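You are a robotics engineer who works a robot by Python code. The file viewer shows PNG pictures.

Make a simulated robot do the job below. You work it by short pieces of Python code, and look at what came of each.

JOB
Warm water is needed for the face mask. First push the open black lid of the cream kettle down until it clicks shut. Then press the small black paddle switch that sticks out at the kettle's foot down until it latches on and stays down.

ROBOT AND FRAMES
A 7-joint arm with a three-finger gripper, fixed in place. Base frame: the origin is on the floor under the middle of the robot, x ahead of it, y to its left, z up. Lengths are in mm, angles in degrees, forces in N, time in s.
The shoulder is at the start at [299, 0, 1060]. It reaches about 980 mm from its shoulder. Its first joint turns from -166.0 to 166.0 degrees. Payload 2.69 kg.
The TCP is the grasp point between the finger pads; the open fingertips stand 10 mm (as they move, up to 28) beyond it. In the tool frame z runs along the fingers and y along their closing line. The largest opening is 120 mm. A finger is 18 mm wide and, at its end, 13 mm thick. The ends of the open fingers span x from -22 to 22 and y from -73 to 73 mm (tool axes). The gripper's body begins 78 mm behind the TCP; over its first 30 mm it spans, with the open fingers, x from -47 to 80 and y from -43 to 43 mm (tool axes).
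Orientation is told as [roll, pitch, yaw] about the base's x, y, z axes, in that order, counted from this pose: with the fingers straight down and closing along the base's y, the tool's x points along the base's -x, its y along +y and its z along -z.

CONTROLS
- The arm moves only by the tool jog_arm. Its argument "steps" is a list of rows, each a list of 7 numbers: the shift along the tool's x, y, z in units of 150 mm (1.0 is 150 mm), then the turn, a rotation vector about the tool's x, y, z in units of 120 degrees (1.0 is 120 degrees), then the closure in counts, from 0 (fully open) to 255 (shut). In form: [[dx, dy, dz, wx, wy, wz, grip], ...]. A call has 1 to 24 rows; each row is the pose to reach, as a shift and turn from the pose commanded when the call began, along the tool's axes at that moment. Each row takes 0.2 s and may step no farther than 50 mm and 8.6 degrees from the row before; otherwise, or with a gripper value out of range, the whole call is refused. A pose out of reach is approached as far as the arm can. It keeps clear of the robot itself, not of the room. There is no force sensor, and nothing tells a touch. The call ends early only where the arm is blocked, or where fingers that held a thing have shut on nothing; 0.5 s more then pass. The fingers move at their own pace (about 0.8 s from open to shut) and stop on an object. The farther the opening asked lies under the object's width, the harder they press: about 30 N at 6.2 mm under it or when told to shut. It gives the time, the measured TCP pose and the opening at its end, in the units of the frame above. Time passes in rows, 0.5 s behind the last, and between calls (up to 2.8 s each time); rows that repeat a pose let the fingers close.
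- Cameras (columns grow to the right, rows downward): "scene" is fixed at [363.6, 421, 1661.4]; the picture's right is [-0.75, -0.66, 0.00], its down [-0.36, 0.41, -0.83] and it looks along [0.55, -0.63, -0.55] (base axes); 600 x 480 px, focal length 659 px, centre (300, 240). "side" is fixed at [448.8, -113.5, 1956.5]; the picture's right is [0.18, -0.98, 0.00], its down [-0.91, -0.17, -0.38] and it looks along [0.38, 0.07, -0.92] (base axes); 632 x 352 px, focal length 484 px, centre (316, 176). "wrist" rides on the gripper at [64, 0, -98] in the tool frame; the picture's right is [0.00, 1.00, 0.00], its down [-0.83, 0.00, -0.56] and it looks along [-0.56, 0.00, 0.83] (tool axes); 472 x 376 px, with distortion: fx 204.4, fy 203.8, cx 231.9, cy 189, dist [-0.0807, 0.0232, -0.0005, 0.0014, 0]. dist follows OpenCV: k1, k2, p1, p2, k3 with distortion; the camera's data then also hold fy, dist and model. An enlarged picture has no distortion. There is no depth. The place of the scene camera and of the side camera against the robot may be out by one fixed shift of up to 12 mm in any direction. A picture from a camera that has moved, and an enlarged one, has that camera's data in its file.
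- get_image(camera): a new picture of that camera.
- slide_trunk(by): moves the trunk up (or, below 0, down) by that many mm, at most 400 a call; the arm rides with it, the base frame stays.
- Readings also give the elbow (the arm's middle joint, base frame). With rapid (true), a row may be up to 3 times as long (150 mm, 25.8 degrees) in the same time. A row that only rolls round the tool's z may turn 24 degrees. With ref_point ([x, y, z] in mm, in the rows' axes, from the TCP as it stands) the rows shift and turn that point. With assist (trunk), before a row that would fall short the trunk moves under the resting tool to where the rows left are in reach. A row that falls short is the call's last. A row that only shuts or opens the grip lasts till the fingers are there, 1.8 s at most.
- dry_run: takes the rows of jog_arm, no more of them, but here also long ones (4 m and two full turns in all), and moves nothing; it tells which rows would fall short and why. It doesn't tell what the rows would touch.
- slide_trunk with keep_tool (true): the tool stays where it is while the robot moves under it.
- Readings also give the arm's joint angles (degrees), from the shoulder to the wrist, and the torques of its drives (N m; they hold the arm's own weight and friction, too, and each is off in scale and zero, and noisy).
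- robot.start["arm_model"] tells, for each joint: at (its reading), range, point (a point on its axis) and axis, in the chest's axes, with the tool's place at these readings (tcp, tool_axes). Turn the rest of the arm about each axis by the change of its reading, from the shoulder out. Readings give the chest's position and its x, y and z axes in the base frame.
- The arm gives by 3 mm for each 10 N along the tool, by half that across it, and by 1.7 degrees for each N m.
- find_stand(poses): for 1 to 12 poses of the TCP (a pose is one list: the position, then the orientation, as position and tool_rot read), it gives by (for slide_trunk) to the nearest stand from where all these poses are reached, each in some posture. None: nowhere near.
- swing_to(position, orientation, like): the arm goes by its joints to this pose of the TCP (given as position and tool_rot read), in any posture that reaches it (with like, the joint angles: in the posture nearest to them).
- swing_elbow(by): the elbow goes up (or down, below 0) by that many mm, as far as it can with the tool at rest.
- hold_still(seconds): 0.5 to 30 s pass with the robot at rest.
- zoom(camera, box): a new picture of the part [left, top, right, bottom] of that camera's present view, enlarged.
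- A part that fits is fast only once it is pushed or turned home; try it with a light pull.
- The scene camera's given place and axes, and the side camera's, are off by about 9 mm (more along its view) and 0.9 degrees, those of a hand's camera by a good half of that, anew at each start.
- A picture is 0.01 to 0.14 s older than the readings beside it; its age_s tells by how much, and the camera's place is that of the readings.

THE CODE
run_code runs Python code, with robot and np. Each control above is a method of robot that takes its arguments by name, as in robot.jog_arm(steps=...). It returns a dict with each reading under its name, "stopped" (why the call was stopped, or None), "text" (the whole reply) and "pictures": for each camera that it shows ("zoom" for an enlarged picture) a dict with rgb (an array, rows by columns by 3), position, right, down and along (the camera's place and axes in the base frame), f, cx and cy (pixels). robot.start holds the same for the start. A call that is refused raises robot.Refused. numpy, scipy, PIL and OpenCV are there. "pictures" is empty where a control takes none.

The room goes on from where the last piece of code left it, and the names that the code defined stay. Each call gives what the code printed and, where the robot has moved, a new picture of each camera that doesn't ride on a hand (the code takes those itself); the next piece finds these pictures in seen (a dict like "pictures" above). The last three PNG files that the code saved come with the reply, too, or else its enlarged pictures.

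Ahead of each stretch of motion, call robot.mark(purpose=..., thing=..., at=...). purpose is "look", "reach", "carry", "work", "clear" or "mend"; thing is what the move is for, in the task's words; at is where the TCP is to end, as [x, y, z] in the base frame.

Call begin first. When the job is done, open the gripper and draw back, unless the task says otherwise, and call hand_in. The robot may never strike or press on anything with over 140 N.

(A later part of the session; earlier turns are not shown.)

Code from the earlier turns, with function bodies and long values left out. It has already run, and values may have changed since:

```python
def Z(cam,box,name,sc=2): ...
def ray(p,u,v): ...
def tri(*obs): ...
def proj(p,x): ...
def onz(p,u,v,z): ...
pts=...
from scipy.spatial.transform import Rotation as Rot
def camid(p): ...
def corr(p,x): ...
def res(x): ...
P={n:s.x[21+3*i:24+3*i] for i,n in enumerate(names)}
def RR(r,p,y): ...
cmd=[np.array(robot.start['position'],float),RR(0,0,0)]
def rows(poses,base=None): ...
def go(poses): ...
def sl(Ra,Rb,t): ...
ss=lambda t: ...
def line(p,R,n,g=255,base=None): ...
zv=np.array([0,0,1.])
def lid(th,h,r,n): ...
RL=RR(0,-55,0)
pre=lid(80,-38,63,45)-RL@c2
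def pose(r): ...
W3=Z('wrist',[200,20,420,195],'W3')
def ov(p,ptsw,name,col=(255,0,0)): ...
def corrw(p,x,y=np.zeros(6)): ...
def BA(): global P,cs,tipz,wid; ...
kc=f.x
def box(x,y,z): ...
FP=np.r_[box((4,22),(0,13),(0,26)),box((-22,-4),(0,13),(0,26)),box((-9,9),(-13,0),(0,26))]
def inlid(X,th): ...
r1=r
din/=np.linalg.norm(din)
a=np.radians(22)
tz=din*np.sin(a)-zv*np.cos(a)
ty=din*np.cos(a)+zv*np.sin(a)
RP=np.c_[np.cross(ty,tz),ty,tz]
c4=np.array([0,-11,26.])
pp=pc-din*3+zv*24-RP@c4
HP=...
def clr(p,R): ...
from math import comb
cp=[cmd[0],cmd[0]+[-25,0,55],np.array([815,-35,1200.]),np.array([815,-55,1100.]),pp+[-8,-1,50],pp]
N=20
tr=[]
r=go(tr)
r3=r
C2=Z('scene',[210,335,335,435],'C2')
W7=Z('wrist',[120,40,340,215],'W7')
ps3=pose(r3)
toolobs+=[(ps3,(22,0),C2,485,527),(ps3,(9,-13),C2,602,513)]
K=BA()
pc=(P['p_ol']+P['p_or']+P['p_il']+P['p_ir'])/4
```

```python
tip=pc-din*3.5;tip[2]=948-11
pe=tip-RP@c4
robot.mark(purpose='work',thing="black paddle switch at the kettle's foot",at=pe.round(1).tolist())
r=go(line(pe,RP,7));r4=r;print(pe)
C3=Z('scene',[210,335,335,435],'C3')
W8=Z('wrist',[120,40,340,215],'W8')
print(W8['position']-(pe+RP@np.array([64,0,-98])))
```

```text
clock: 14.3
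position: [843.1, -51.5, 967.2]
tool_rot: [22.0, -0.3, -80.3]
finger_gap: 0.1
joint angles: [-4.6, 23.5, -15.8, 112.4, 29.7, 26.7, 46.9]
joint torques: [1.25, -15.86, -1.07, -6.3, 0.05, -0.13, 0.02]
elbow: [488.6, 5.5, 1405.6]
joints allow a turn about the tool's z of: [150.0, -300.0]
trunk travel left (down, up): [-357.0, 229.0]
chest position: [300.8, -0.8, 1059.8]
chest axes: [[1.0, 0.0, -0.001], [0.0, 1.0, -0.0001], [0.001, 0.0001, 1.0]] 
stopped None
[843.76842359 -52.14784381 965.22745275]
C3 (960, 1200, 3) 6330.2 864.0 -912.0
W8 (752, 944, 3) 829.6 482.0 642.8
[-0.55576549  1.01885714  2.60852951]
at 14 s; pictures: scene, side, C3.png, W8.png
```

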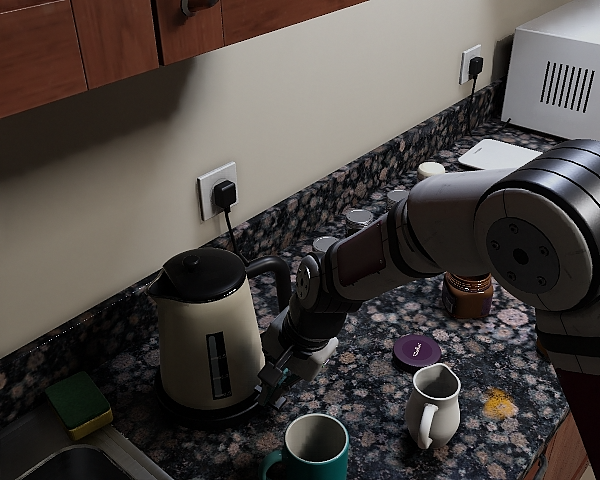

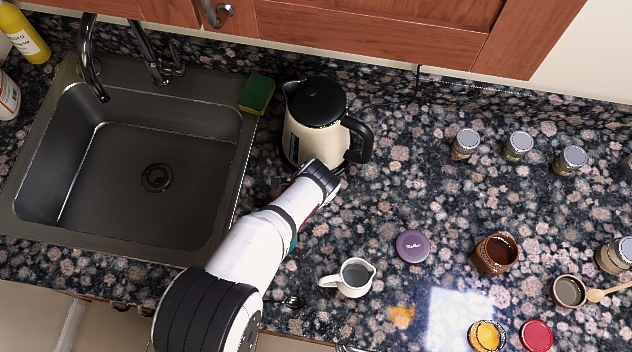

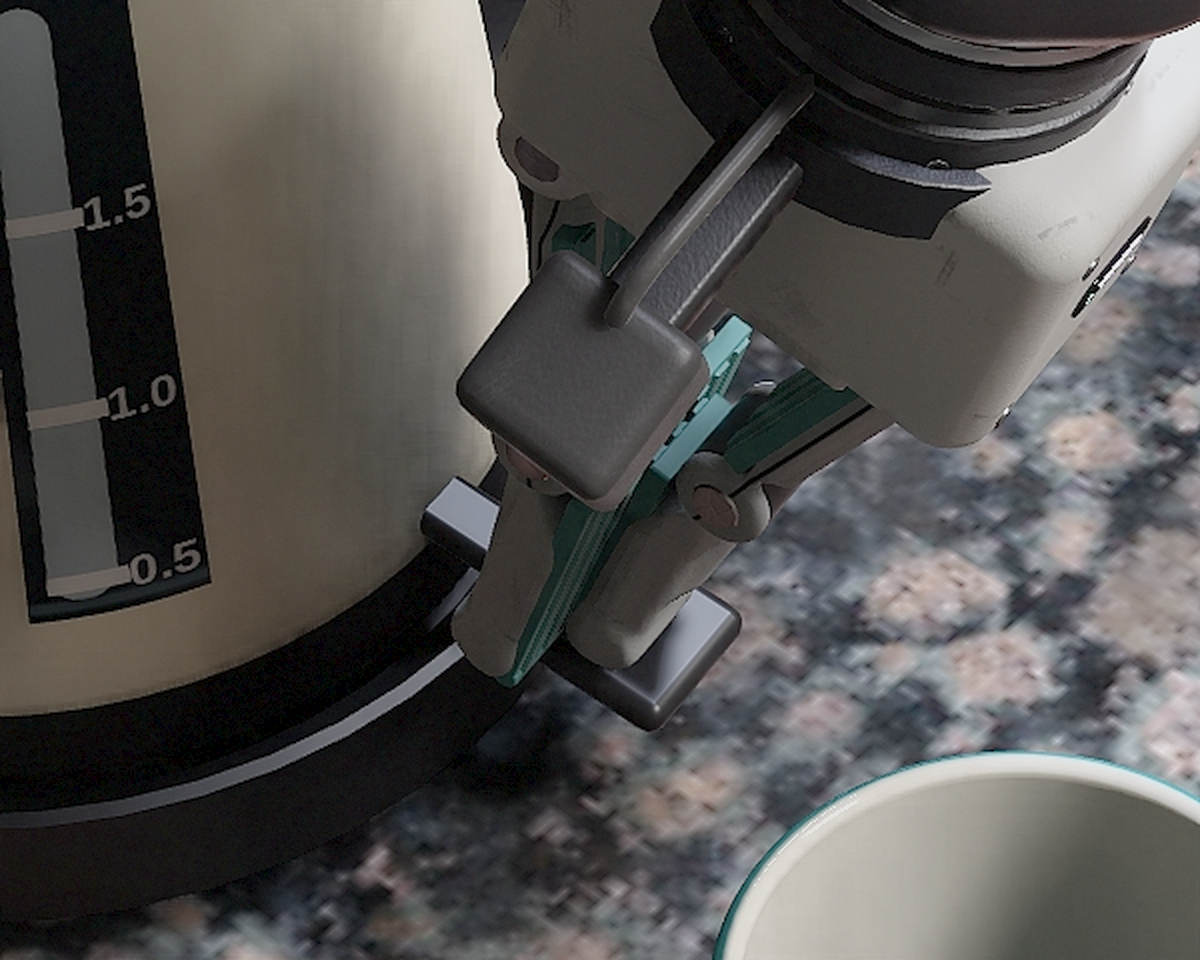

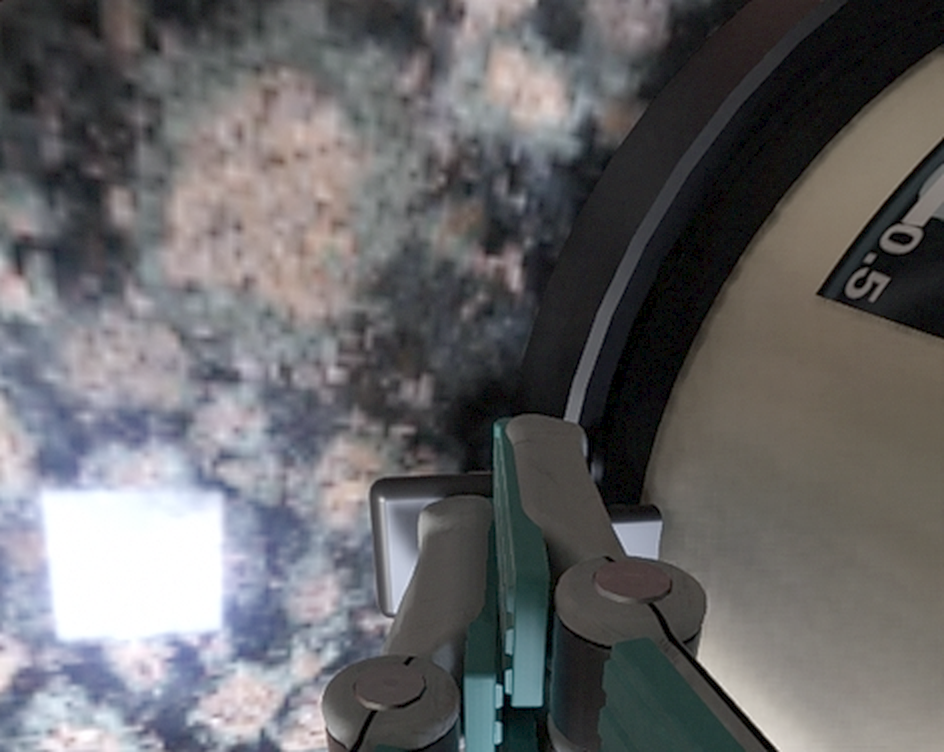

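```python
print(tri((K(C3),657,708),(K(W8),385,497)),P['p_ol'])
pe2=pe+[0,0,-2.5]
robot.mark(purpose='work',thing="black paddle switch at the kettle's foot",at=pe2.round(1).tolist())
r=go(line(pe2,RP,2));r5=r;print(pe2)
C4=Z('scene',[210,335,335,435],'C4')
W9=Z('wrist',[120,40,340,215],'W9')
print(W9['position']-(pe2+RP@np.array([64,0,-98])))
```

```text
(array([837.5, -47.4, 929.1]), [0.3, 0.3]) [831.91361588 -43.03599854 948.79324518]
clock: 15.0
position: [842.0, -51.8, 967.1]
tool_rot: [22.0, -0.3, -80.2]
finger_gap: 0.1
joint angles: [-4.3, 23.6, -15.5, 112.5, 30.0, 26.5, 46.5]
joint torques: [1.22, -13.77, -1.18, -5.43, -0.12, -0.27, -0.01]
elbow: [492.3, 4.2, 1405.9]
joints allow a turn about the tool's z of: [150.0, -300.0]
trunk travel left (down, up): [-357.0, 229.0]
chest position: [300.4, -0.8, 1059.9]
chest axes: [[1.0, 0.0, -0.0007], [0.0, 1.0, -0.0002], [0.0007, 0.0002, 1.0]] 
stopped None
[843.76842359 -52.14784381 962.72745275]
C4 (960, 1200, 3) 6330.2 864.0 -912.0
W9 (752, 944, 3) 829.6 482.0 642.8
[-2.05576549  1.11885714  4.00852951]
at 15 s; pictures: scene, side, C4.png, W9.png
```

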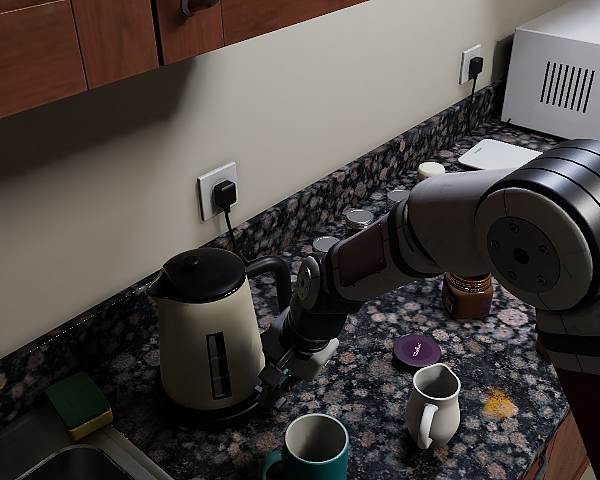

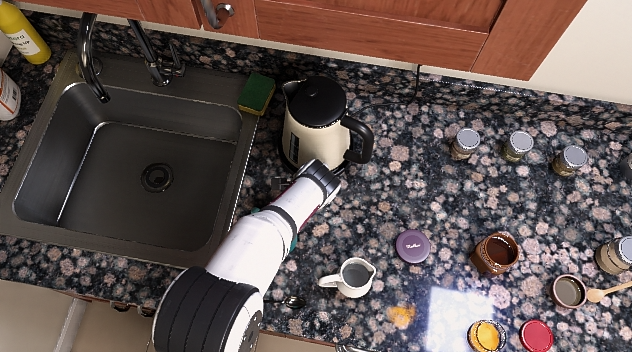

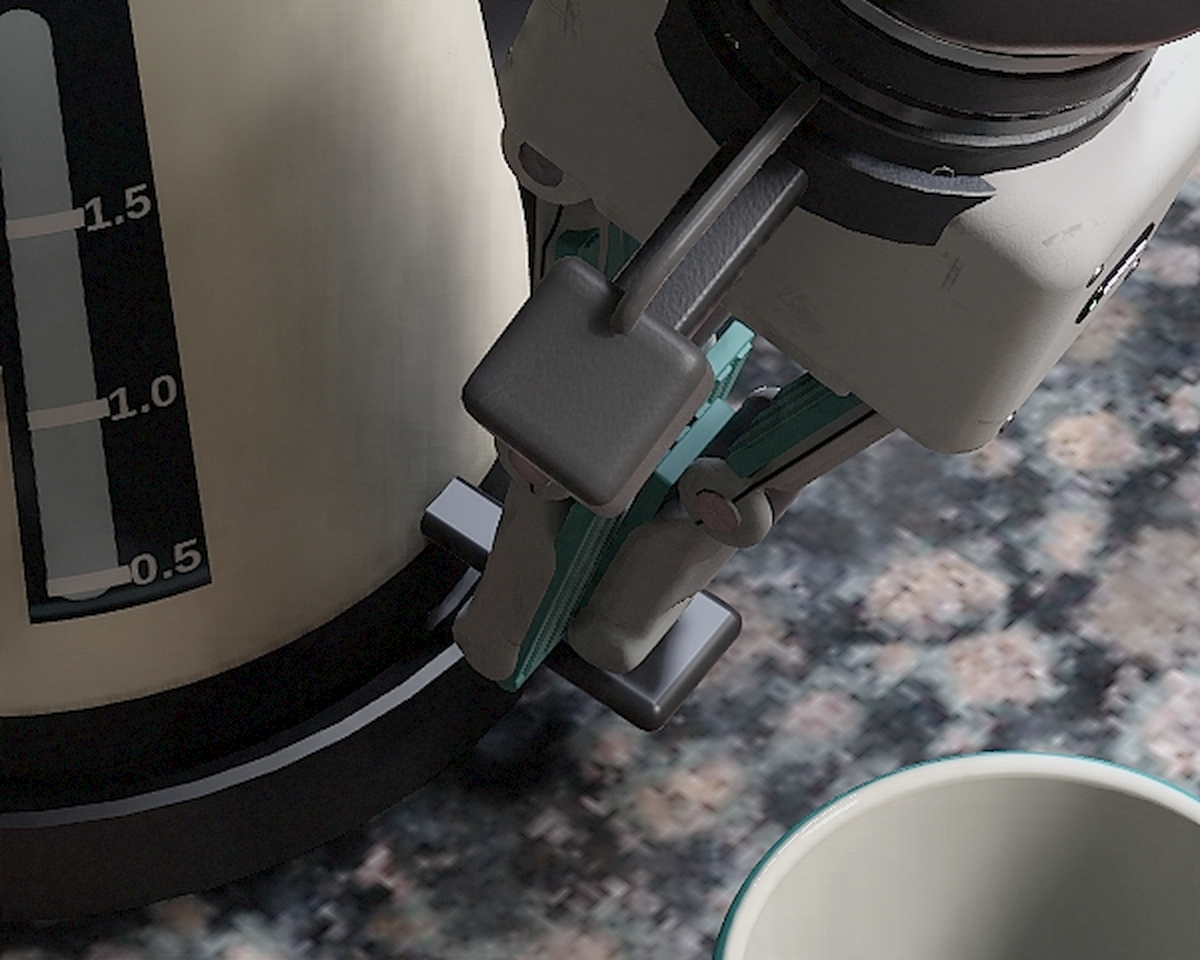

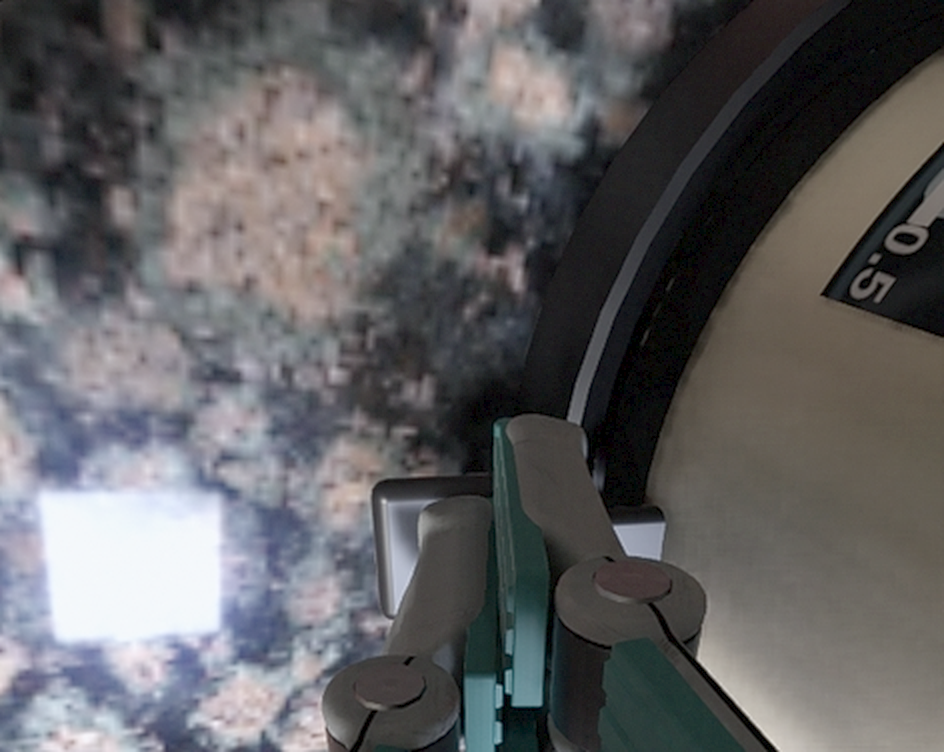

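```python
end=np.array([705,-90,1175.])
cp=[cmd[0],cmd[0]+[-20,-3,95],np.array([780,-70,1140.]),end];N=12;out=[]
for i in range(1,N+1):
    t=ss(i/N)
    p=sum(comb(3,k)*t**k*(1-t)**(3-k)*cp[k] for k in range(4))
    out.append((p,RP,0 if p[0]<785 else 255))
print(robot.dry_run(steps=rows(out))['text'])
robot.mark(purpose='clear',thing="black paddle switch at the kettle's foot",at=end.tolist())
r=go(out)
C5=Z('scene',[210,335,335,435],'C5')
A6=Z('scene',[135,200,285,320],'A6')
B6=Z('side',[220,60,420,205],'B6')
```

```text
every row is in reach
clock: 17.9
position: [703.5, -89.6, 1175.5]
tool_rot: [21.8, -0.2, -80.2]
finger_gap: 119.6
joint angles: [-8.6, -8.2, -23.7, 113.2, 7.0, 54.5, 61.7]
joint torques: [0.2, -6.67, 0.74, -9.96, 0.32, -0.5, 0.07]
elbow: [280.4, -21.1, 1453.1]
joints allow a turn about the tool's z of: [110.0, -300.0]
trunk travel left (down, up): [-357.0, 229.0]
chest position: [300.6, -1.0, 1059.8]
chest axes: [[1.0, 0.0, -0.0008], [0.0, 1.0, 0.0], [0.0008, 0.0, 1.0]] 
stopped None
C5 (960, 1200, 3) 6330.2 864.0 -912.0
A6 (960, 1200, 3) 5275.2 1320.0 320.0
B6 (704, 1264, 3) 2347.8 612.6 563.2
at 18 s; pictures: scene, side, C5.png, A6.png, B6.png
```

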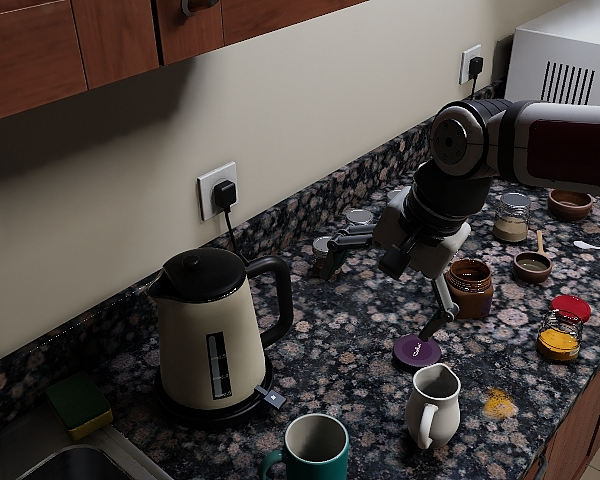

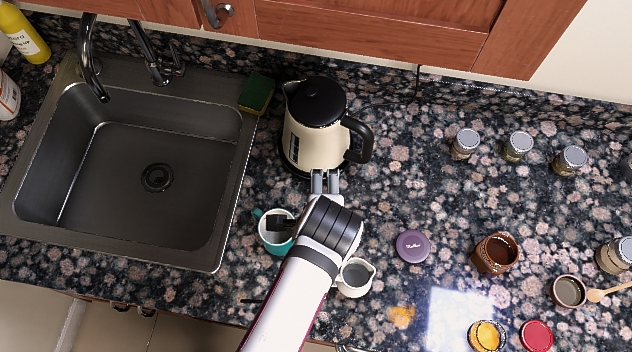

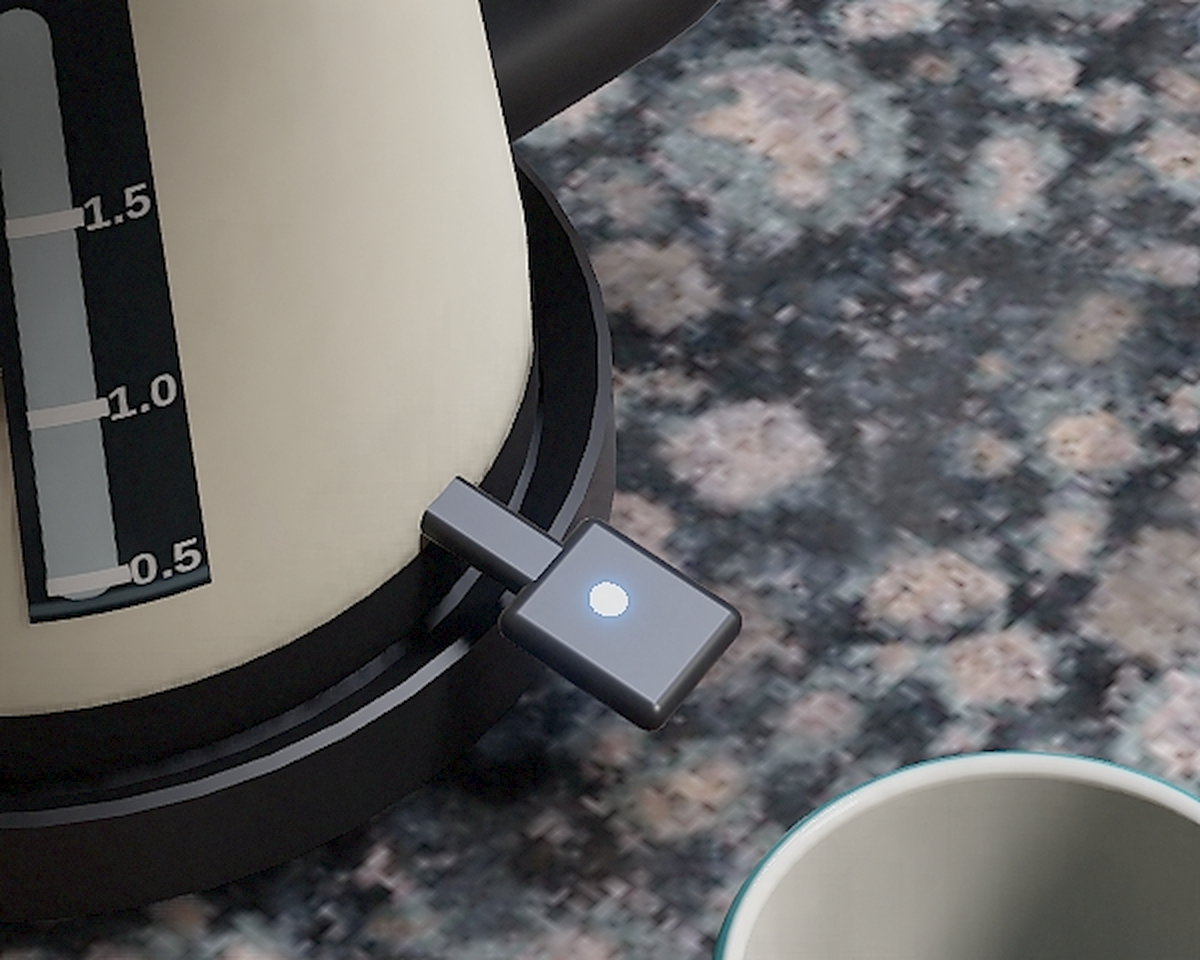

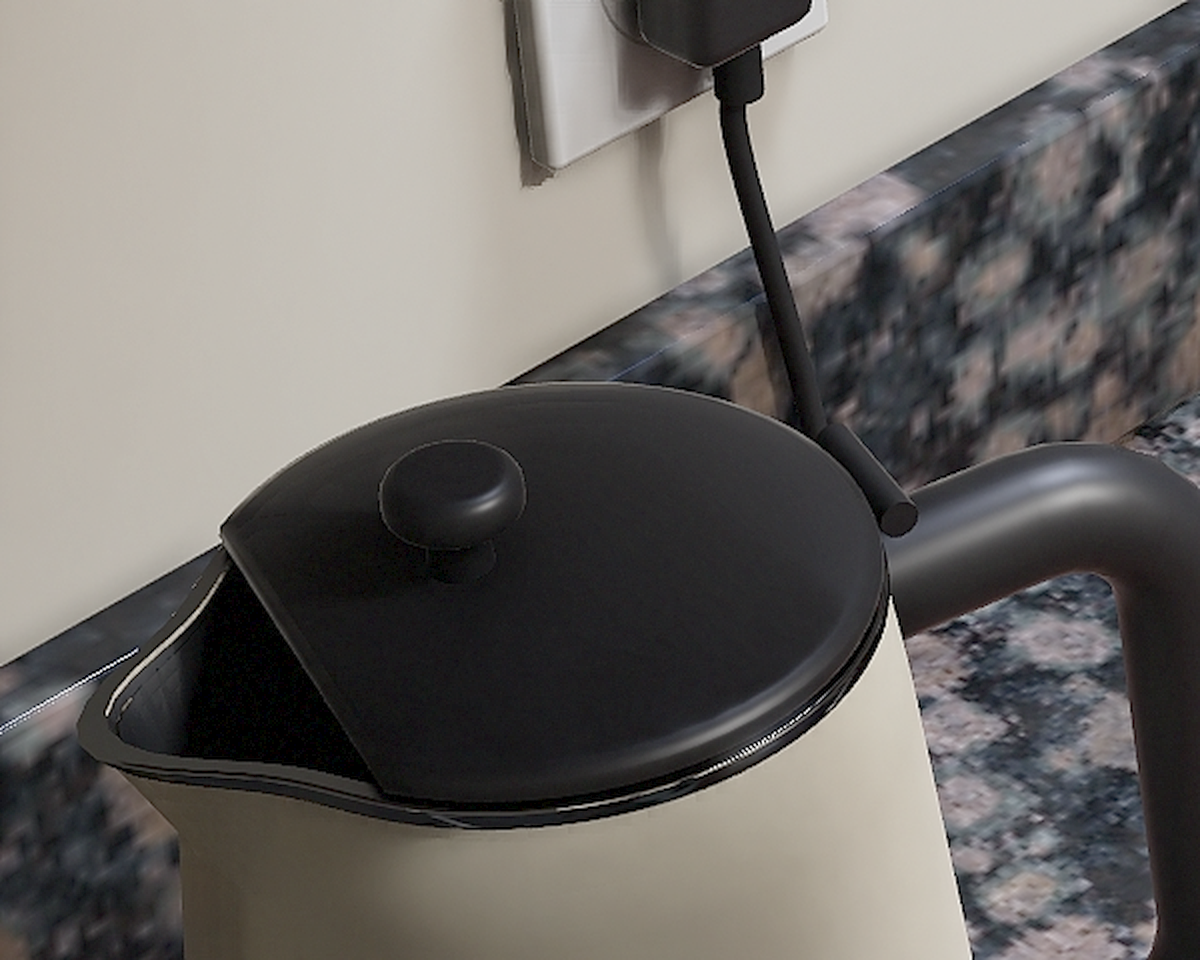

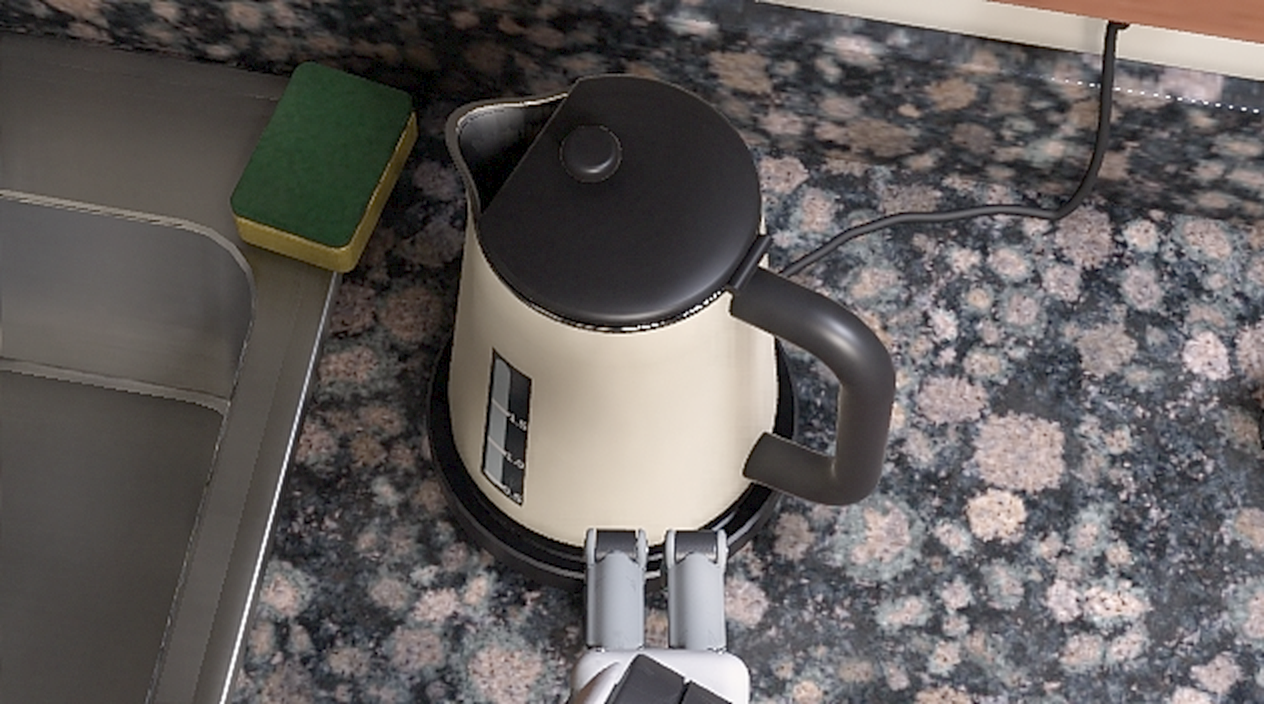

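Request:
hand_in()

```text
Handed in.
```

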